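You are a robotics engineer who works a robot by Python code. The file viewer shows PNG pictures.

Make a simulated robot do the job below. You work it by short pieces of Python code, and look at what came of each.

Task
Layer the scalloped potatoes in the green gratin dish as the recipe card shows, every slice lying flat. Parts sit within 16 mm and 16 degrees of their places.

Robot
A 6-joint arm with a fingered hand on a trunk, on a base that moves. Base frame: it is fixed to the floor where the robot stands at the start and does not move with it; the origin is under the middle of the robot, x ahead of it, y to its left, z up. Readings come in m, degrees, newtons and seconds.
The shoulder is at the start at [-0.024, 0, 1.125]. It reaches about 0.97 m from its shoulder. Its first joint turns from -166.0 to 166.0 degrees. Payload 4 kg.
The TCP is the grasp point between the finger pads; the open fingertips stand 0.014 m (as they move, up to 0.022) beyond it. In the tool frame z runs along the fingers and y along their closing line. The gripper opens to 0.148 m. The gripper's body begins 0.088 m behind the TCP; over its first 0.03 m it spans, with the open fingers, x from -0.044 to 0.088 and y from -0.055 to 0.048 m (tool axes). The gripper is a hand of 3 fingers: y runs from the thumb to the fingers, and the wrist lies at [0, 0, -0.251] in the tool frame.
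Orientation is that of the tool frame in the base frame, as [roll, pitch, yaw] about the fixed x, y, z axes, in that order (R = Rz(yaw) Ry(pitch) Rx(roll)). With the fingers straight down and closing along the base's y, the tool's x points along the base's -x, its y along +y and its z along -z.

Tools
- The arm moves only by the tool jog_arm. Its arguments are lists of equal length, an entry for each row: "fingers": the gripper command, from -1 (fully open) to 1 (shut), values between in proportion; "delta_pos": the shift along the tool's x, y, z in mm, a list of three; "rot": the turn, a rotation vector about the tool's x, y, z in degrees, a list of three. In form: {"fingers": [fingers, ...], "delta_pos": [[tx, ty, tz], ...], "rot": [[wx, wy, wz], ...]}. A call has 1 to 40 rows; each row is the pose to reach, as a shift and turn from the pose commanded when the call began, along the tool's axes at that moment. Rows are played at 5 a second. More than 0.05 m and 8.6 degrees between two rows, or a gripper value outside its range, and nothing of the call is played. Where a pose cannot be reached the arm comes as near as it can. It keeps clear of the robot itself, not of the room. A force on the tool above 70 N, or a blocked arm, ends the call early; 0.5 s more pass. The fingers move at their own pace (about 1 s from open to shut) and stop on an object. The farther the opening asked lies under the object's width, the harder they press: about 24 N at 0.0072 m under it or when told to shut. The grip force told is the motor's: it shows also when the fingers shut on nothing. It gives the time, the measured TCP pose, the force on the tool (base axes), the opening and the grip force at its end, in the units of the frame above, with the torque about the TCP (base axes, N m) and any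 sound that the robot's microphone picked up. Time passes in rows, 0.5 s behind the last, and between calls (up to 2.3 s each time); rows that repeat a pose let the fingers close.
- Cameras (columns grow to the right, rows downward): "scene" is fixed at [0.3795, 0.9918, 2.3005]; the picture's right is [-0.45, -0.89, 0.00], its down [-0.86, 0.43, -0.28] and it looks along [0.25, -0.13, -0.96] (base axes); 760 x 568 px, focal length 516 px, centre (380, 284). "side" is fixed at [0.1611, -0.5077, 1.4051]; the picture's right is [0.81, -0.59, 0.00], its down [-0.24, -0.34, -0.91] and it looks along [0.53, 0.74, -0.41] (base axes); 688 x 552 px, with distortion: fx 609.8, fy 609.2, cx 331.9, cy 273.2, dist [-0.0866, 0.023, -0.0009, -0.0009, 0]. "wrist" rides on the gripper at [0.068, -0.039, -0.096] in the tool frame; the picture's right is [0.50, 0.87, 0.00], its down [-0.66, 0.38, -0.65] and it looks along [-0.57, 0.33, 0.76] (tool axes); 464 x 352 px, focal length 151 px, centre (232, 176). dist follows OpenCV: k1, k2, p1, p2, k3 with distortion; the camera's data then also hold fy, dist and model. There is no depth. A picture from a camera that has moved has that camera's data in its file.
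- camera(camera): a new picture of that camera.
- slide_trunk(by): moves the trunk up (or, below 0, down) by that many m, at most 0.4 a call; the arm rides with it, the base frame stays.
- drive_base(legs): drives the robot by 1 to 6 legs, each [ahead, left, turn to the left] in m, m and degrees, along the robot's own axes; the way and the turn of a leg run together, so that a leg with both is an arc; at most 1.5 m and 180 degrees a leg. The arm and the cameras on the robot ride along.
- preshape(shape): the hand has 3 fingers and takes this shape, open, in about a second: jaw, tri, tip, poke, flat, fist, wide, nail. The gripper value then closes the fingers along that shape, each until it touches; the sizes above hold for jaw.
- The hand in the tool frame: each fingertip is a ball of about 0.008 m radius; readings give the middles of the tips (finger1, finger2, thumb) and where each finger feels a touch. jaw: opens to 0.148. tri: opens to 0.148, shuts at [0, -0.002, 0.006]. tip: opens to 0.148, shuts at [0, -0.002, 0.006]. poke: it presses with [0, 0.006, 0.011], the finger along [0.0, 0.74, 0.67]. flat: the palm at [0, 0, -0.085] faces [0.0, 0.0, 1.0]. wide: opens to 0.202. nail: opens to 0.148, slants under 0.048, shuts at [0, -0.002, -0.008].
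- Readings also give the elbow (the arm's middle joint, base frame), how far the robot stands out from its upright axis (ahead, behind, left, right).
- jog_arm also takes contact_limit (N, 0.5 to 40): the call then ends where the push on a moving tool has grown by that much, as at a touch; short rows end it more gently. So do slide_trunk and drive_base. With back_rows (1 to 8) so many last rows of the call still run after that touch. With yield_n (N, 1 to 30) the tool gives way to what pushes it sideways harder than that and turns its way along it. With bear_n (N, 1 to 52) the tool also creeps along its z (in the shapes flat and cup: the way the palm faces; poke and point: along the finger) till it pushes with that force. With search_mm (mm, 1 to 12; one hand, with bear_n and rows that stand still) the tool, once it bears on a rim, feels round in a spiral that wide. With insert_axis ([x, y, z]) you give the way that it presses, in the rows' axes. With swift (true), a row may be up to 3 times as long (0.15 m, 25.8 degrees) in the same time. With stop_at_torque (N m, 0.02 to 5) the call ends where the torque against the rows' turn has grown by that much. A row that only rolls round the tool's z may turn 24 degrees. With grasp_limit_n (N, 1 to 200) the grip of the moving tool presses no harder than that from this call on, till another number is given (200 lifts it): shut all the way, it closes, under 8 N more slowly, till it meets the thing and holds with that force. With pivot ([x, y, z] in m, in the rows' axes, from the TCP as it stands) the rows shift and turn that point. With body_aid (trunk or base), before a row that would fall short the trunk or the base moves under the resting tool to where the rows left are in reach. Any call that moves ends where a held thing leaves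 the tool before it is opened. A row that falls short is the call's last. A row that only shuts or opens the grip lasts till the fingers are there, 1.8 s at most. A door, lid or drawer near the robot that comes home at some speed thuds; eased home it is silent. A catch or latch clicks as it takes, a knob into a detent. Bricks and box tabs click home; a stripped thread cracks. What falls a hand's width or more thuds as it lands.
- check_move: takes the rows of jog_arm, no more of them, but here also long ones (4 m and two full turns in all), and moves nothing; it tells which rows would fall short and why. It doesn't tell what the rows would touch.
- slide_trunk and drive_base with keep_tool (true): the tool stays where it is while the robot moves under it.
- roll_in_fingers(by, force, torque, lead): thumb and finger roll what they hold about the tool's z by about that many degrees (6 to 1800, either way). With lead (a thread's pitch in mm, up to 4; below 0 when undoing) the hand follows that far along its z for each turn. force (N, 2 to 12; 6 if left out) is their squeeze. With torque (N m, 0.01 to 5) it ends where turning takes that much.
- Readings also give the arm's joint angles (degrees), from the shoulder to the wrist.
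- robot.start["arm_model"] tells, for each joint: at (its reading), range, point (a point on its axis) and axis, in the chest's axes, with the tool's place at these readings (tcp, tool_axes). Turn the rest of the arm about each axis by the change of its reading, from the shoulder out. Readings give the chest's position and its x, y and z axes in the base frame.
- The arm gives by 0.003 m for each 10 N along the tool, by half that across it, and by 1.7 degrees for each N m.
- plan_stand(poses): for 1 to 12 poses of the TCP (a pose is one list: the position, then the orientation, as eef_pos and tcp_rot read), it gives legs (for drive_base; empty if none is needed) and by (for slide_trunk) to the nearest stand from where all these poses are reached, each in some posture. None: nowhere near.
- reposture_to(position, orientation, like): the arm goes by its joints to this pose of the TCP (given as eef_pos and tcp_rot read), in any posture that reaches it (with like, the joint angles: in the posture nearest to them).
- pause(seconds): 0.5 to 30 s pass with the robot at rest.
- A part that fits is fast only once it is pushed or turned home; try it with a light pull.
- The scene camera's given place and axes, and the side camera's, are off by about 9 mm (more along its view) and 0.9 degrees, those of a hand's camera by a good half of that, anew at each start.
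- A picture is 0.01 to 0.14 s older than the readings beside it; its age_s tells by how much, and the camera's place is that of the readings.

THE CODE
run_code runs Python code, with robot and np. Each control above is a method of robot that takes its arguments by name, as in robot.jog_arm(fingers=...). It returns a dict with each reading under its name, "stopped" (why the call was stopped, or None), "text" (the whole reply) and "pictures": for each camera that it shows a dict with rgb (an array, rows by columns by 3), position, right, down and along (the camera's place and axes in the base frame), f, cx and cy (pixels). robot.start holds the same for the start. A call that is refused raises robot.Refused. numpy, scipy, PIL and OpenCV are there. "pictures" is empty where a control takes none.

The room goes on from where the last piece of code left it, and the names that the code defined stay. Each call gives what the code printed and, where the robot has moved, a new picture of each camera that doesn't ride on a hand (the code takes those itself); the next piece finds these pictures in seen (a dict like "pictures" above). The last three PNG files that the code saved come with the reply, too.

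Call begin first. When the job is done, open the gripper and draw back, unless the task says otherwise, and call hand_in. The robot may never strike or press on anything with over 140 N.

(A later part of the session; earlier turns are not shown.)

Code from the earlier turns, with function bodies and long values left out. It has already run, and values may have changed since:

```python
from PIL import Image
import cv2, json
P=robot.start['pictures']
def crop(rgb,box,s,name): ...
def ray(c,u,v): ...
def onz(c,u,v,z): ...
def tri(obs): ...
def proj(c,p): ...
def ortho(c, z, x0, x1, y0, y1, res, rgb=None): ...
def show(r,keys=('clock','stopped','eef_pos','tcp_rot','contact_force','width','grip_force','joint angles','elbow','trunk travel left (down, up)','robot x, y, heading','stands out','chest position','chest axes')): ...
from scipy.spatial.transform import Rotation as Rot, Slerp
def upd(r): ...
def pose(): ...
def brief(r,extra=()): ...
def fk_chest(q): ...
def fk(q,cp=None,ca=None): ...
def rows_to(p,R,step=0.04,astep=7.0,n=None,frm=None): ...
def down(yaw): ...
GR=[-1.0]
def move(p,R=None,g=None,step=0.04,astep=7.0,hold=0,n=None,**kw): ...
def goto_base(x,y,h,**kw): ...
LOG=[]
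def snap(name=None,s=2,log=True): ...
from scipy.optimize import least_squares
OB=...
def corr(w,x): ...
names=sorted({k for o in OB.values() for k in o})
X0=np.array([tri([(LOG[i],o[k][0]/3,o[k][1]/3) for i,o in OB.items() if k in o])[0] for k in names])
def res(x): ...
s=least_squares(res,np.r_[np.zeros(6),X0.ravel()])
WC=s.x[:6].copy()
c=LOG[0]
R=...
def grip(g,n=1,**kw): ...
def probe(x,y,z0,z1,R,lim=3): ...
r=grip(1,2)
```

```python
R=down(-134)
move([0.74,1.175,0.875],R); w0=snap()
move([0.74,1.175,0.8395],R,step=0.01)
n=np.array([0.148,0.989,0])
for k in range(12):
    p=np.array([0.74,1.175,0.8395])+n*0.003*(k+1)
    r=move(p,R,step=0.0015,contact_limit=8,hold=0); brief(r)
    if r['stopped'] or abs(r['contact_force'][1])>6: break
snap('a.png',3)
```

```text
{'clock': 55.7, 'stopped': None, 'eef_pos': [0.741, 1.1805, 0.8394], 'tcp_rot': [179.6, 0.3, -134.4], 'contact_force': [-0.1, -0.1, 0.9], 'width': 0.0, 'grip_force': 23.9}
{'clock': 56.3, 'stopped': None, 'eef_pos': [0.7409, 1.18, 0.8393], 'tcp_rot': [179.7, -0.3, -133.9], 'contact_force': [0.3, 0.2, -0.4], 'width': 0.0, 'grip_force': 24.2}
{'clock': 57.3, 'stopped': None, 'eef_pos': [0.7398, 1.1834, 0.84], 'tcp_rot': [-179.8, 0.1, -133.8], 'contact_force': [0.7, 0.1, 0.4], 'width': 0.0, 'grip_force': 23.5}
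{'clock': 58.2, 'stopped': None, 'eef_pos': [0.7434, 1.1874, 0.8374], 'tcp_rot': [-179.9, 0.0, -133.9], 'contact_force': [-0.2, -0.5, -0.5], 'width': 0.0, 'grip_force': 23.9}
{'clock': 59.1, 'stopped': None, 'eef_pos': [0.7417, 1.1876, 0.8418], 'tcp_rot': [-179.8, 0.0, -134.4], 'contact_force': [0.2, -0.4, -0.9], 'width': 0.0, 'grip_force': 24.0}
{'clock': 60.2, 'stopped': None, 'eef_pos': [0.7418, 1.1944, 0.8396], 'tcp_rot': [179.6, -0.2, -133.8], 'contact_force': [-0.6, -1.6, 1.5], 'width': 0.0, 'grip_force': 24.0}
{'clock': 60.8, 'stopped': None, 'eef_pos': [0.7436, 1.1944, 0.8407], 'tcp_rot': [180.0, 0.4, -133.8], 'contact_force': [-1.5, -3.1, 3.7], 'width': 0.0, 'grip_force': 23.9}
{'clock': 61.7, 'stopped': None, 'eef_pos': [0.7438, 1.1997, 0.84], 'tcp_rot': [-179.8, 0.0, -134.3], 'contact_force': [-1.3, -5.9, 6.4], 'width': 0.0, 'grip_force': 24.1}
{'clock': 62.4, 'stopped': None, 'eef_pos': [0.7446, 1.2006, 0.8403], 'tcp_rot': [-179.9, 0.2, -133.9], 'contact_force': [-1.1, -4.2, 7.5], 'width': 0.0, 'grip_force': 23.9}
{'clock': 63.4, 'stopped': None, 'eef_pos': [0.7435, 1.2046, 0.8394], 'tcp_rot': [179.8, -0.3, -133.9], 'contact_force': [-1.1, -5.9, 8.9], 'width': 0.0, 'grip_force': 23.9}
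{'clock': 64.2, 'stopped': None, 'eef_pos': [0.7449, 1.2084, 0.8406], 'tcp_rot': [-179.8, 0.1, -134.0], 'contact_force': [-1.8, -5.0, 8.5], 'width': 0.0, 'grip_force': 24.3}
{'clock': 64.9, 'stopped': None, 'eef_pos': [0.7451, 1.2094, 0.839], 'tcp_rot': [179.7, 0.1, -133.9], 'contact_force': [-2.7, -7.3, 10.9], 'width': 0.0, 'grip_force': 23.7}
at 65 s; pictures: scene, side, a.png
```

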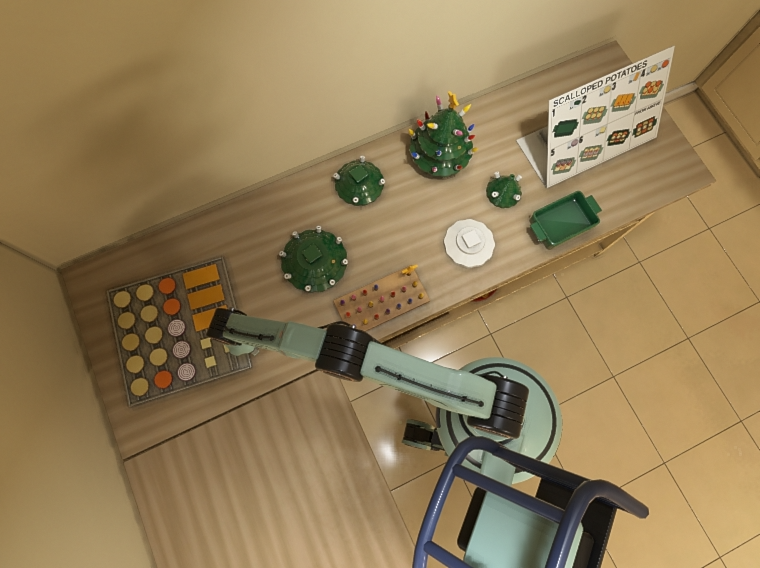

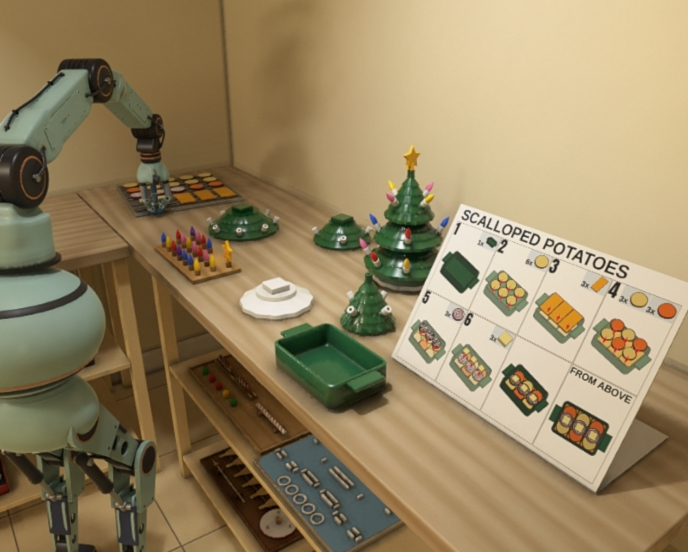

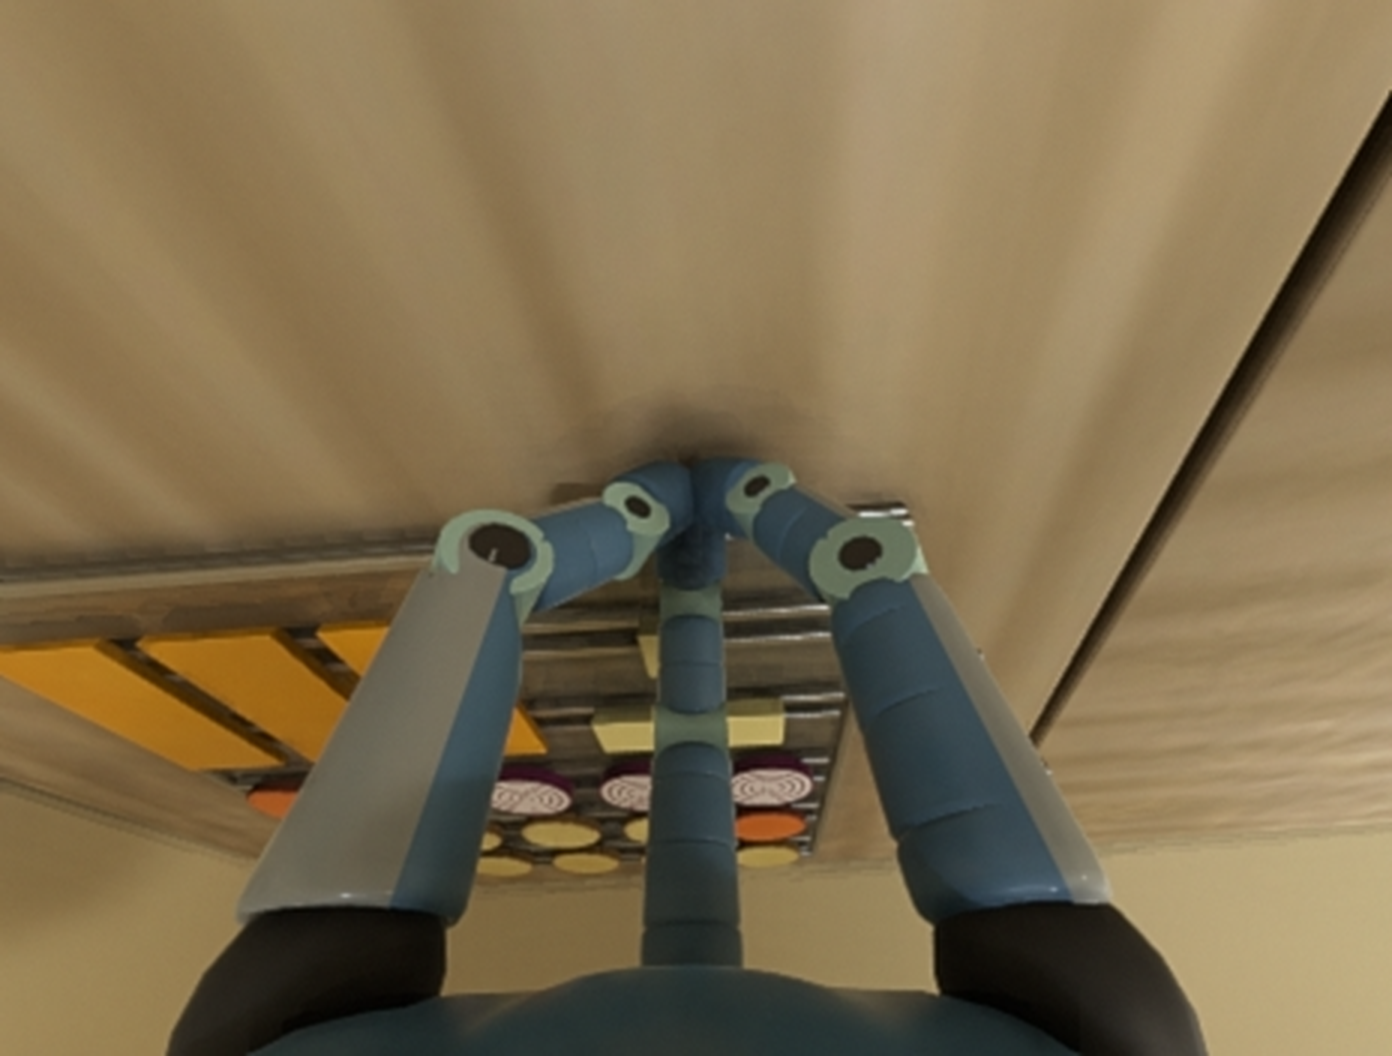

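```python
S0=P['scene']; D0=P['side']
p,_=pose()
move(p+[0,-0.006,0],R); move([0.74,1.20,0.90],R)
r=upd(robot.preshape(shape='tri')); GR[0]=-1; brief(r,('fingertips',))
move([0.72,1.24,0.90],down(-170),hold=1)
def ortho(c,z,x0,x1,y0,y1,res):
    xs=x1-(np.arange(int(round((x1-x0)/res)))+0.5)*res; ys=y1-(np.arange(int(round((y1-y0)/res)))+0.5)*res
    X,Y=np.meshgrid(xs,ys,indexing='ij')
    pp=np.stack([X,Y,np.full_like(X,z)],-1)
    uv=(proj(c,pp)-0.5).astype(np.float32)
    uv[((pp-c['position'])@c['along'])<0.01]=-10
    return cv2.remap(np.asarray(c['rgb']),uv[...,0],uv[...,1],cv2.INTER_CUBIC)
def omap(c,z,x0,x1,y0,y1,res,name=None,grid=0.05,marks=()):
    im=ortho(c,z,x0,x1,y0,y1,res).copy()
    ov=im.copy()
    if grid:
        for x in np.arange(np.ceil(x0/grid)*grid,x1,grid):
            v=int((x1-x)/res); cv2.line(ov,(0,v),(im.shape[1],v),(255,255,255),1); cv2.putText(im,'%.2f'%x,(2,v-2),0,0.5,(0,255,255),1);cv2.putText(ov,'%.2f'%x,(2,v-2),0,0.5,(0,255,255),1)
        for y in np.arange(np.ceil(y0/grid)*grid,y1,grid):
            u=int((y1-y)/res); cv2.line(ov,(u,0),(u,im.shape[0]),(255,255,255),1); cv2.putText(im,'%.2f'%y,(u+2,14),0,0.5,(0,255,255),1);cv2.putText(ov,'%.2f'%y,(u+2,14),0,0.5,(0,255,255),1)
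    im=cv2.addWeighted(im,0.6,ov,0.4,0)
    for m in marks:
        cv2.circle(im,(int((y1-m[1])/res*8),int((x1-m[0])/res*8)),int((m[2] if len(m)>2 else 0.001)/res*8),(255,0,255),1,cv2.LINE_AA,3)
    if name: Image.fromarray(im).save(name)
    return im
w=snap('b.png',2)
omap(w,0.828,0.62,0.92,1.17,1.47,0.0003,'a.png');
```

```text
{'clock': 67.2, 'stopped': None, 'eef_pos': [0.7404, 1.2005, 0.8996], 'tcp_rot': [179.9, -0.4, -133.9], 'contact_force': [-0.8, -0.9, -0.1], 'width': 0.1361, 'grip_force': 0.1, 'fingertips': [[0.0648, 0.0369, 0.0078], [-0.0645, 0.0364, 0.0078], [0.0002, -0.0763, 0.0074]]}
at 69 s; pictures: scene, side, b.png, a.png
```

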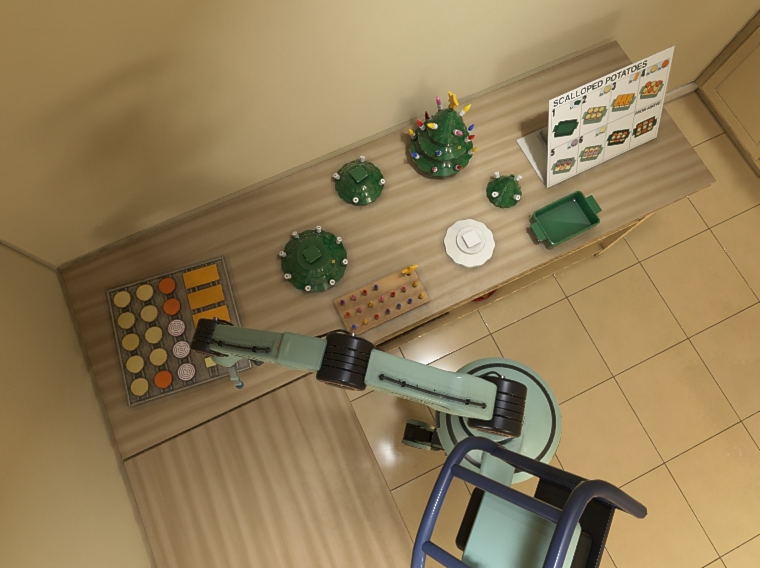

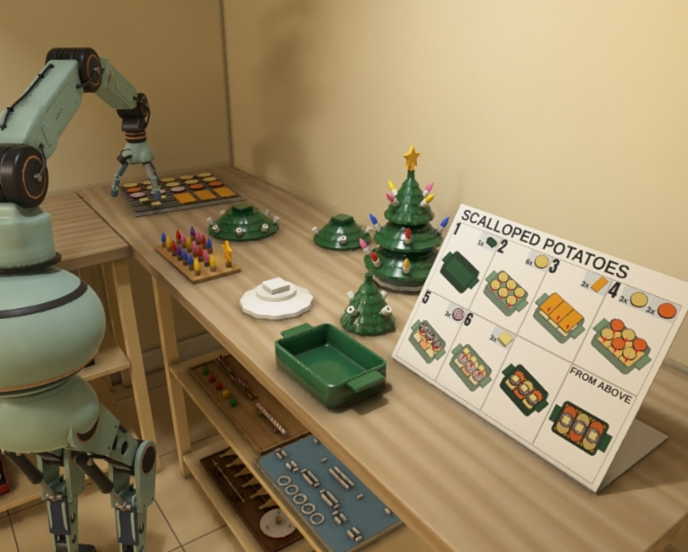

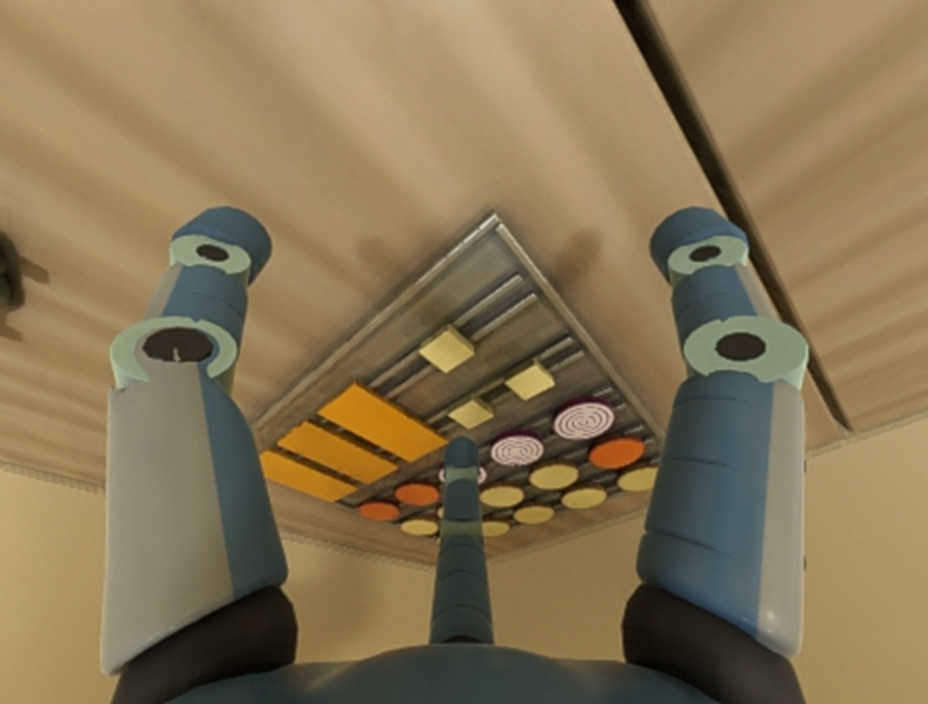

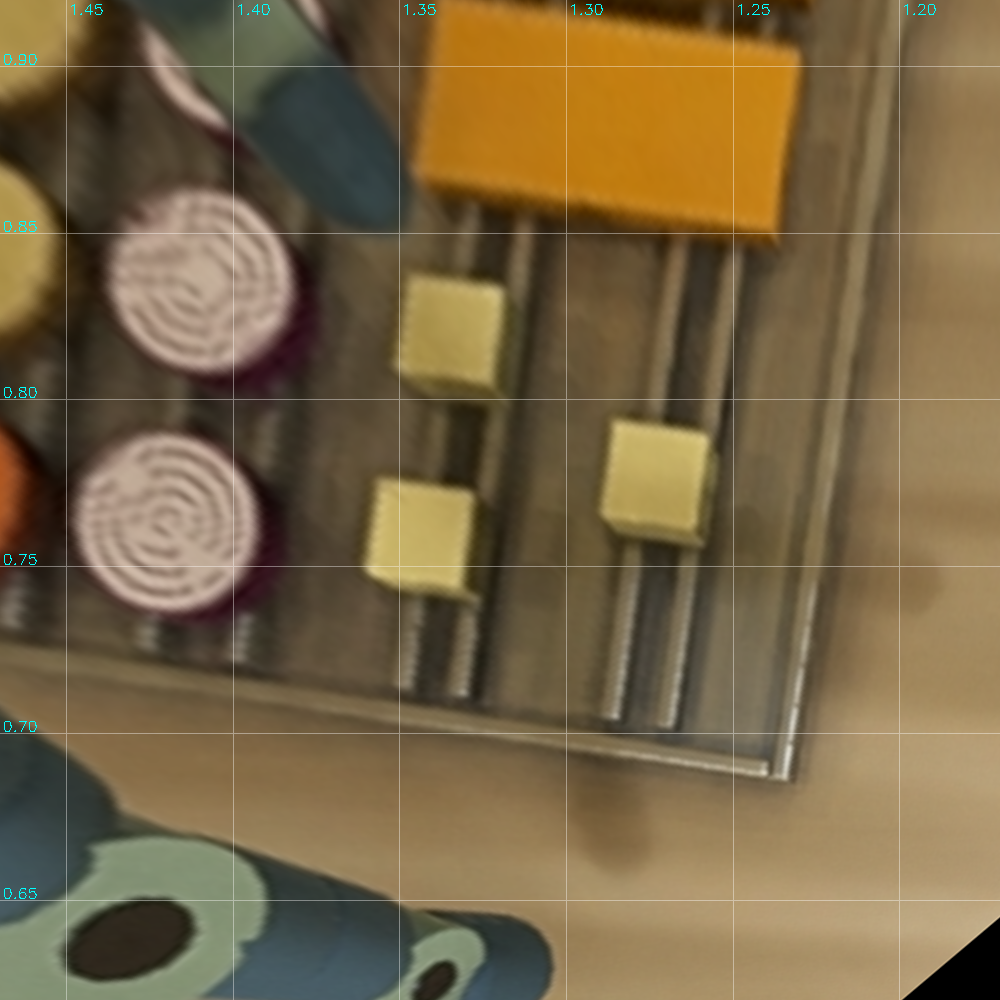

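```python
def tilt(R,az,deg):
    # fingers lean to point toward azimuth az
    a=np.radians(az); return Rot.from_rotvec(np.array([np.sin(a),-np.cos(a),0])*np.radians(deg))*R
Rt=tilt(down(155),52,6); print(Rt.apply([0,0,1]))
r=grip(1,8); brief(r,('fingertips',))
r=move([0.722,1.306,0.87],Rt,hold=1); brief(r,('joint angles',))
r=move([0.722,1.306,0.83],Rt,step=0.003,contact_limit=3); brief(r)
snap('a.png',2)
```

```text
[ 0.0644  0.0824 -0.9945]
{'clock': 75.5, 'stopped': None, 'eef_pos': [0.7196, 1.2405, 0.8976], 'tcp_rot': [179.8, -0.1, -169.6], 'contact_force': [-0.2, -0.7, 1.6], 'width': 0.0001, 'grip_force': 24.1, 'fingertips': [[0.0047, 0.004, 0.0053], [-0.0048, 0.0041, 0.0065], [0.0002, -0.0031, 0.0062]]}
{'clock': 77.2, 'stopped': None, 'eef_pos': [0.7223, 1.3048, 0.8708], 'tcp_rot': [173.9, 1.4, 154.5], 'contact_force': [0.1, -0.5, 0.6], 'width': 0.0001, 'grip_force': 24.2, 'joint angles': [-7.8, 59.5, 0.0, 48.0, -1.5, 58.7, -10.4]}
STOPPED: stopped in row 12: the force on the tool changed by as much as was asked; the commanded pose now lies on the row's line, as far along as the tool got
{'clock': 80.1, 'stopped': "stopped in row 12: the force on the tool changed by as much as was asked; the commanded pose now lies on the row's line, as far along as the tool got", 'eef_pos': [0.7209, 1.3054, 0.8404], 'tcp_rot': [174.3, 1.4, 155.2], 'contact_force': [-0.3, -0.1, 0.5], 'width': 0.0001, 'grip_force': 23.9}
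at 80 s; pictures: scene, side, a.png
```

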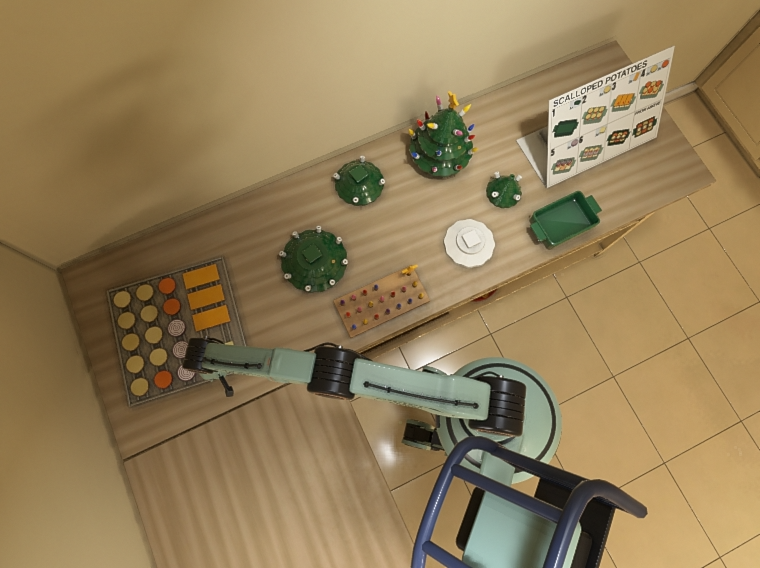

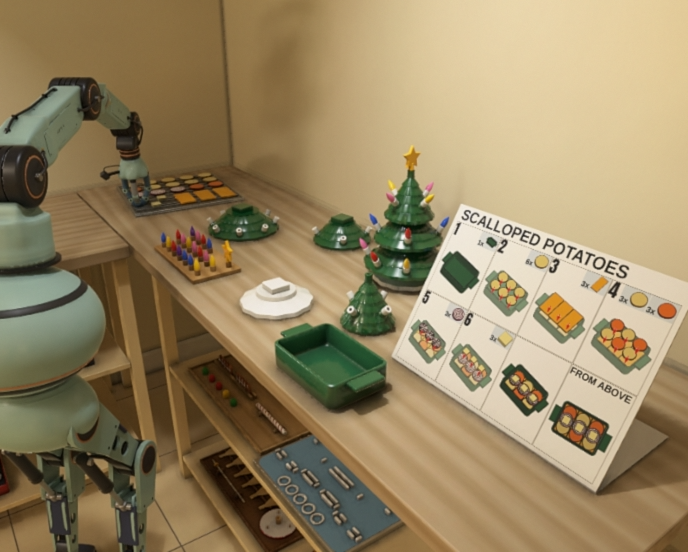

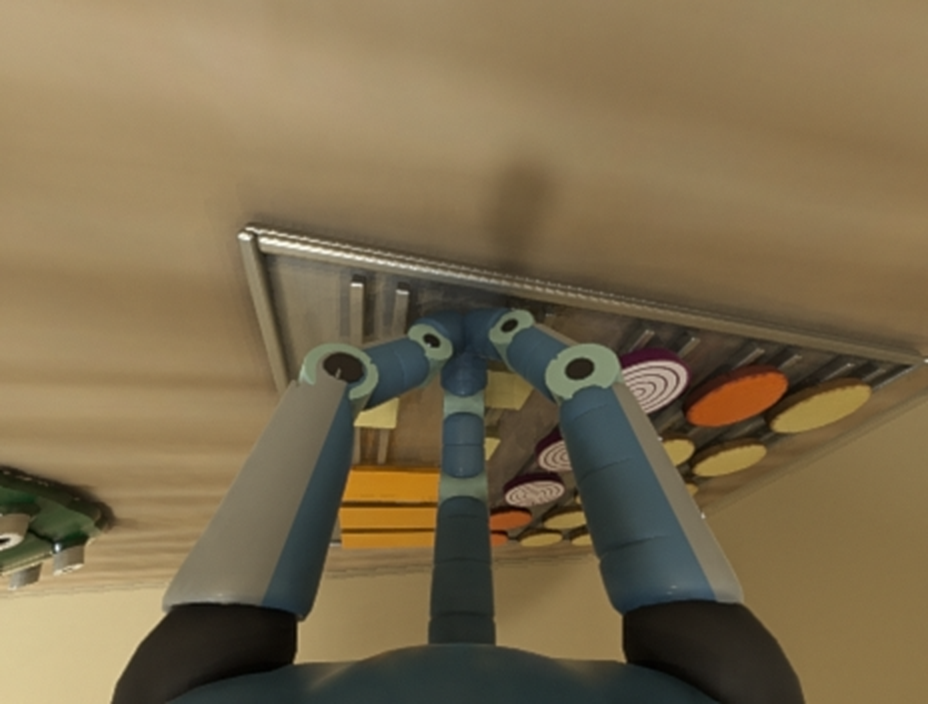

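```python
def drag(d,N=6,step=0.003,pre=3,dyaw=0,**kw):
    p0,R0=pose(); d=np.array([d[0],d[1],0.]); n=int(np.ceil(np.linalg.norm(d)/step))
    dt=R0.inv().apply(d)*1000; wt=R0.inv().apply([0,0,dyaw])
    fr=[0]*pre+[(i+1)/n for i in range(n)]
    r=upd(robot.jog_arm(fingers=[GR[0]]*len(fr),delta_pos=[(dt*f).tolist() for f in fr],rot=[(wt*f).tolist() for f in fr],bear_n=N,**kw))
    if r['stopped']: print('STOPPED',r['stopped'])
    brief(r); return r
drag([-0.046,-0.02],6,0.003)
snap('a.png',2);
```

```text
{'clock': 84.6, 'stopped': None, 'eef_pos': [0.6773, 1.2882, 0.8408], 'tcp_rot': [174.0, 1.4, 154.8], 'contact_force': [5.0, 3.1, 7.1], 'width': 0.0001, 'grip_force': 23.7}
at 85 s; pictures: scene, side, a.png
```

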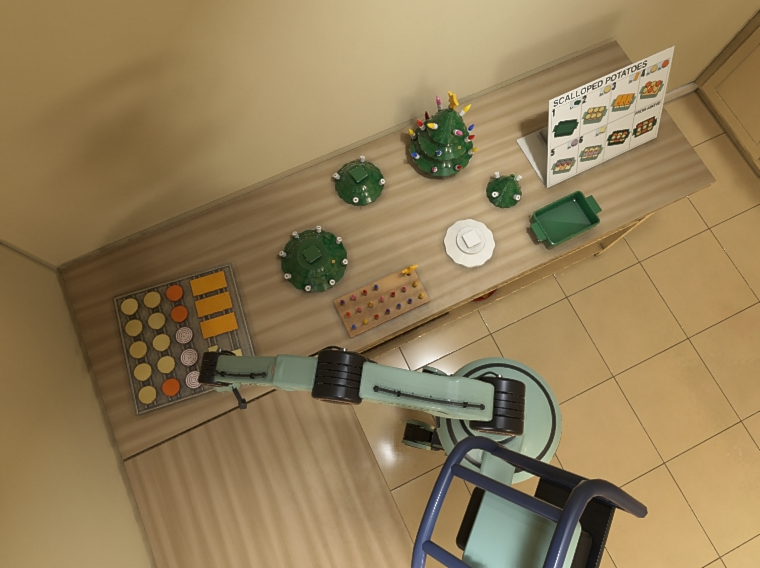

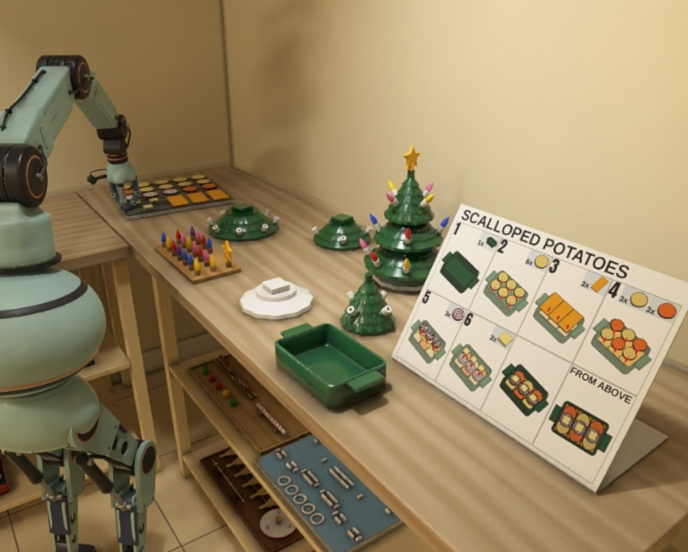

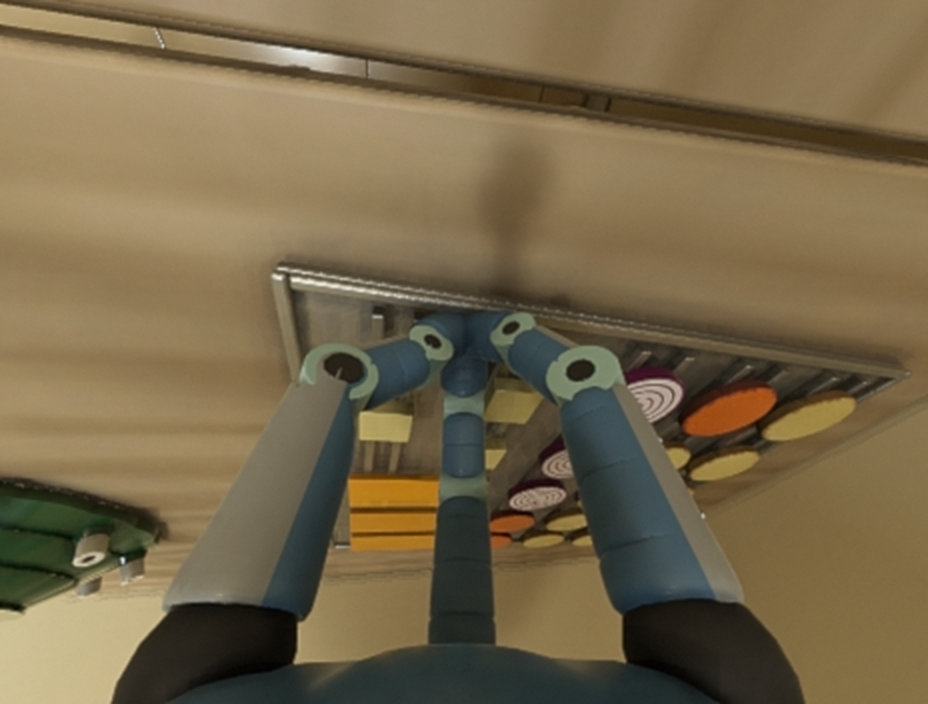

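```python
for k in range(4):
    r=drag([-0.025,-0.011],6,0.002,pre=1)
    if r['stopped'] or np.hypot(*r['contact_force'][:2])>12: break
snap('a.png',2);
```

```text
{'clock': 87.9, 'stopped': None, 'eef_pos': [0.6534, 1.2763, 0.8406], 'tcp_rot': [174.0, 1.4, 154.8], 'contact_force': [5.4, 2.8, 7.9], 'width': 0.0001, 'grip_force': 24.3}
{'clock': 91.2, 'stopped': None, 'eef_pos': [0.6292, 1.2643, 0.8408], 'tcp_rot': [174.0, 1.5, 154.9], 'contact_force': [5.3, 1.4, 8.0], 'width': 0.0001, 'grip_force': 24.1}
{'clock': 94.6, 'stopped': None, 'eef_pos': [0.6036, 1.2547, 0.8412], 'tcp_rot': [174.2, 1.3, 154.9], 'contact_force': [5.3, 2.0, 5.7], 'width': 0.0001, 'grip_force': 24.0}
{'clock': 98.0, 'stopped': None, 'eef_pos': [0.579, 1.2432, 0.8406], 'tcp_rot': [174.2, 1.5, 155.0], 'contact_force': [5.7, 1.3, 5.1], 'width': 0.0001, 'grip_force': 24.2}
at 98 s; pictures: scene, side, a.png
```

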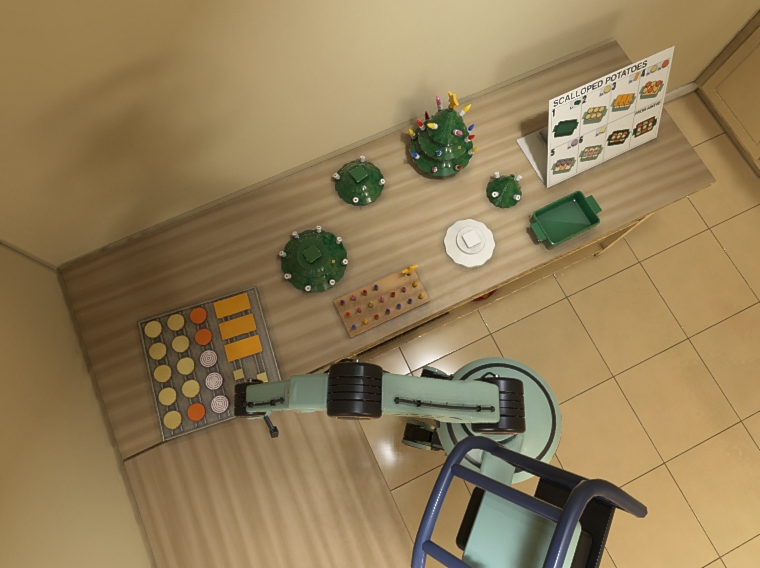

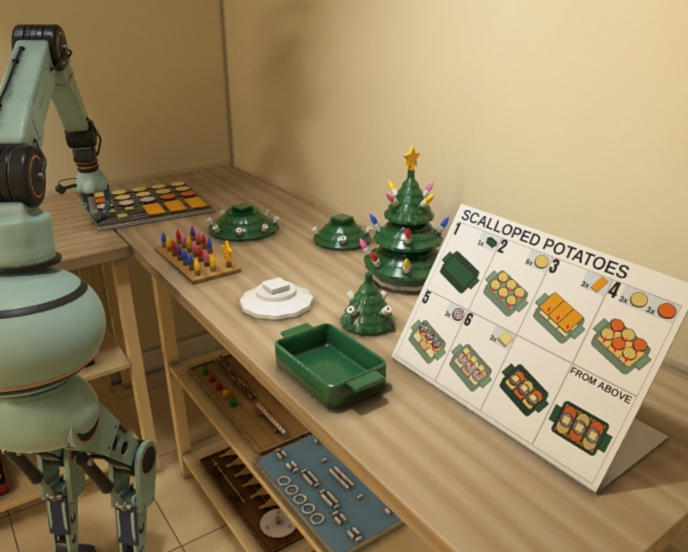

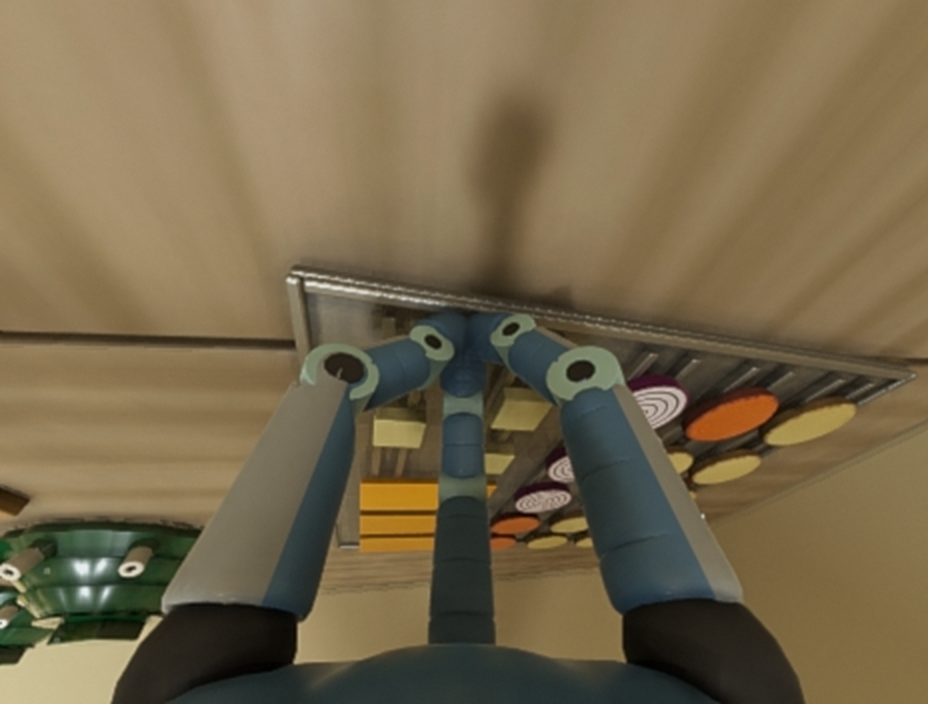

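```python
for k in range(4):
    r=drag([-0.08,-0.028],6,0.004,pre=1)
    if r['stopped'] or np.hypot(*r['contact_force'][:2])>12: break
snap('a.png',2);show(r)
```

```text
{'clock': 103.1, 'stopped': None, 'eef_pos': [0.4974, 1.2157, 0.8407], 'tcp_rot': [174.2, 1.5, 155.0], 'contact_force': [3.8, 2.1, 6.0], 'width': 0.0001, 'grip_force': 24.0}
{'clock': 108.2, 'stopped': None, 'eef_pos': [0.418, 1.1873, 0.841], 'tcp_rot': [174.1, 1.4, 154.9], 'contact_force': [5.6, 1.8, 7.2], 'width': 0.0001, 'grip_force': 24.0}
{'clock': 113.2, 'stopped': None, 'eef_pos': [0.338, 1.1599, 0.8403], 'tcp_rot': [174.2, 1.5, 155.1], 'contact_force': [5.9, 1.6, 8.3], 'width': 0.0001, 'grip_force': 23.7}
{'clock': 118.3, 'stopped': None, 'eef_pos': [0.2586, 1.1312, 0.8402], 'tcp_rot': [174.2, 1.6, 154.9], 'contact_force': [6.4, 2.5, 8.3], 'width': 0.0001, 'grip_force': 24.0}
{'clock': 118.3, 'stopped': None, 'eef_pos': [0.2586, 1.1312, 0.8402], 'tcp_rot': [174.2, 1.6, 154.9], 'contact_force': [6.4, 2.5, 8.3], 'width': 0.0001, 'grip_force': 24.0, 'joint angles': [-52.2, 30.2, 0.0, 127.5, -39.0, 17.1, 70.1], 'elbow': [0.2919, 0.9777, 1.4059], 'trunk travel left (down, up)': [-0.273, 0.044], 'robot x, y, heading': [0.3131, 0.7502, 45.9], 'stands out': [0.277, 0.279, 0.383, 0.26], 'chest position': [0.2761, 0.7086, 1.128], 'chest axes': [[0.6909, 0.7103, -0.1351], [-0.7168, 0.6973, 0.0005], [0.0946, 0.0965, 0.9908]]}
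at 118 s; pictures: scene, side, a.png
```

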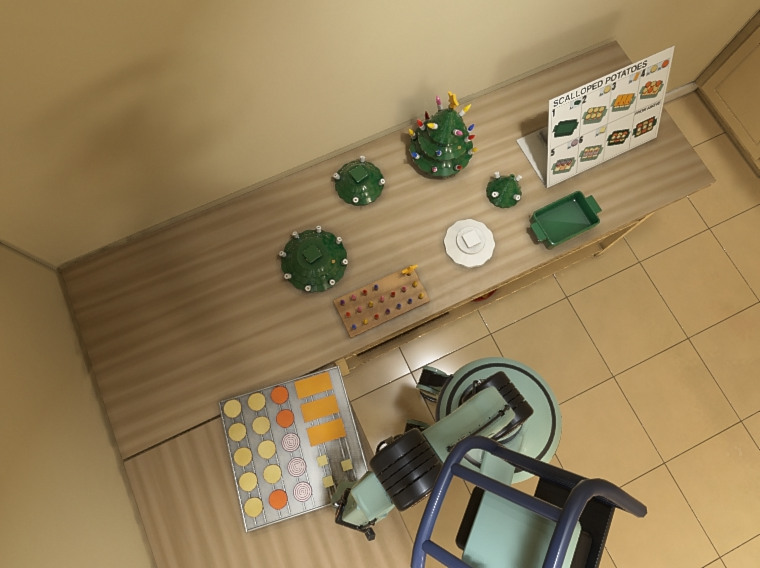

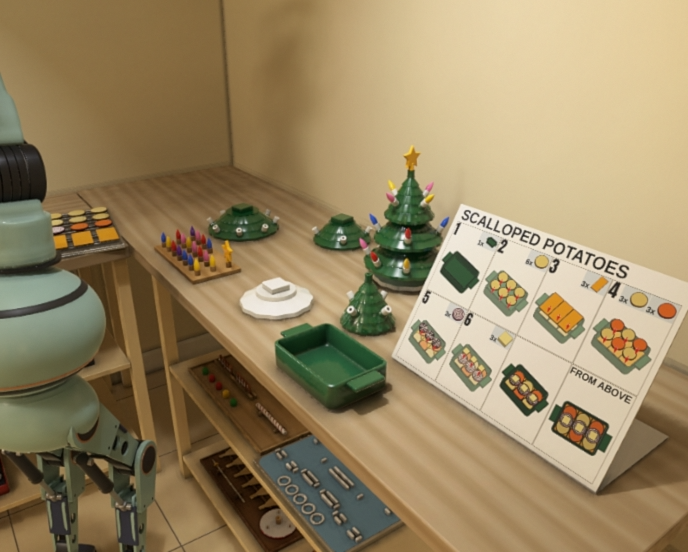

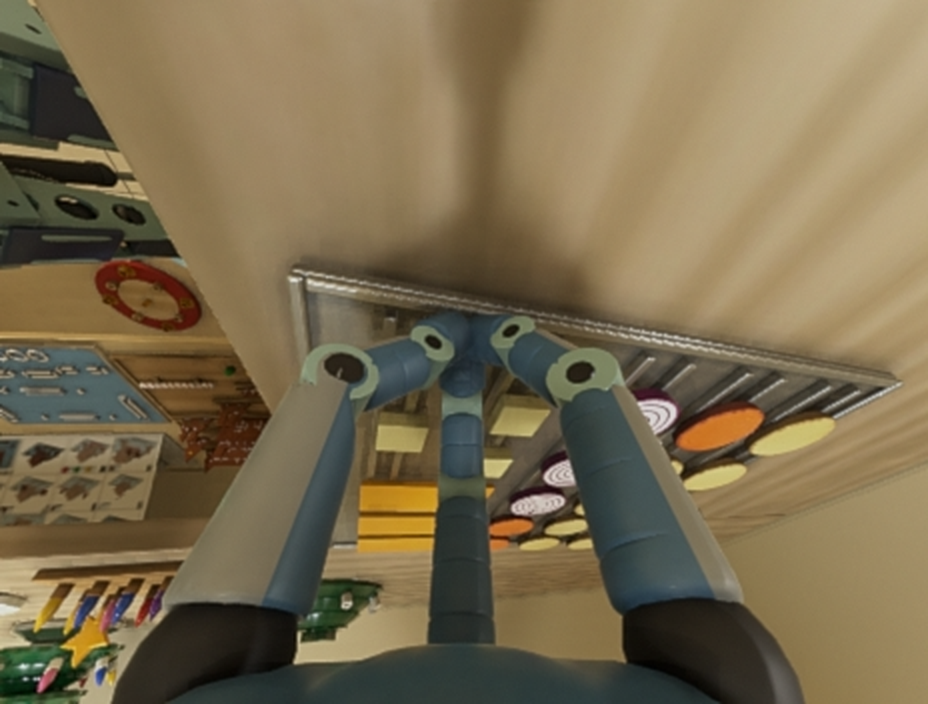

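```python
p,R_=pose()
move(p+[0.004,0.002,0.002],R_); move(p+[0.004,0.002,0.08],R_,step=0.02)
GR[0]=-1
i0=len(LOG)
views=[([0.40,1.18,0.97],-134),([0.40,1.20,0.90],-134),([0.34,1.25,0.90],-170),([0.34,1.26,0.93],150),([0.48,1.22,0.90],-100),([0.47,1.25,0.93],-70),([0.42,1.28,0.885],-134)]
for i,(p,yaw) in enumerate(views):
    r=move(p,down(yaw),hold=2); brief(r,('joint angles',))
    w=snap()
ims=[omap(w,0.838,0.2,0.64,0.98,1.44,0.001,None) for w in LOG[i0:]]
Image.fromarray(np.vstack([np.hstack(ims[:3]),np.hstack(ims[3:6])])).save('a.png')
Image.fromarray(LOG[i0+1]['rgb']).resize((464*3,352*3),Image.LANCZOS).save('b.png')
print(i0)
```

```text
{'clock': 123.1, 'stopped': None, 'eef_pos': [0.3999, 1.1817, 0.97], 'tcp_rot': [-179.7, 0.0, -134.1], 'contact_force': [0.8, 0.6, 0.1], 'width': 0.1481, 'grip_force': 0.0, 'joint angles': [-32.5, 19.1, 0.0, 110.4, -6.5, 44.4, -53.2]}
{'clock': 124.0, 'stopped': None, 'eef_pos': [0.399, 1.1995, 0.8999], 'tcp_rot': [-179.9, 0.3, -134.1], 'contact_force': [-1.3, -0.7, 0.5], 'width': 0.1481, 'grip_force': 0.0, 'joint angles': [-32.3, 28.4, 0.0, 108.9, -7.2, 36.1, -52.3]}
{'clock': 125.7, 'stopped': None, 'eef_pos': [0.3408, 1.2484, 0.9026], 'tcp_rot': [-179.8, -0.1, -169.7], 'contact_force': [0.6, -0.3, 0.5], 'width': 0.1481, 'grip_force': 0.1, 'joint angles': [-39.7, 33.3, 0.0, 99.8, -7.4, 41.5, -9.5]}
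{'clock': 127.4, 'stopped': None, 'eef_pos': [0.3393, 1.2607, 0.9291], 'tcp_rot': [179.7, 0.0, 149.7], 'contact_force': [-1.0, -0.9, 0.3], 'width': 0.1481, 'grip_force': 0.1, 'joint angles': [-40.3, 31.8, 0.0, 96.9, -7.1, 45.4, 31.2]}
{'clock': 131.1, 'stopped': None, 'eef_pos': [0.482, 1.2196, 0.8995], 'tcp_rot': [179.7, -0.1, -99.7], 'contact_force': [1.1, 1.0, -0.1], 'width': 0.1481, 'grip_force': 0.0, 'joint angles': [-23.6, 32.7, 0.0, 99.3, -4.3, 41.1, -97.8]}
{'clock': 132.6, 'stopped': None, 'eef_pos': [0.4686, 1.2505, 0.9302], 'tcp_rot': [179.8, -0.1, -70.1], 'contact_force': [0.1, -0.2, 0.6], 'width': 0.1481, 'grip_force': 0.1, 'joint angles': [-26.3, 32.9, 0.0, 92.6, -4.5, 47.9, -124.8]}
{'clock': 135.4, 'stopped': None, 'eef_pos': [0.4199, 1.2805, 0.8841], 'tcp_rot': [-179.9, 0.2, -133.9], 'contact_force': [-0.6, 0.7, 1.4], 'width': 0.1481, 'grip_force': 0.1, 'joint angles': [-31.9, 39.4, 0.0, 89.7, -6.1, 44.3, -54.2]}
15
at 135 s; pictures: scene, side, a.png, b.png
```

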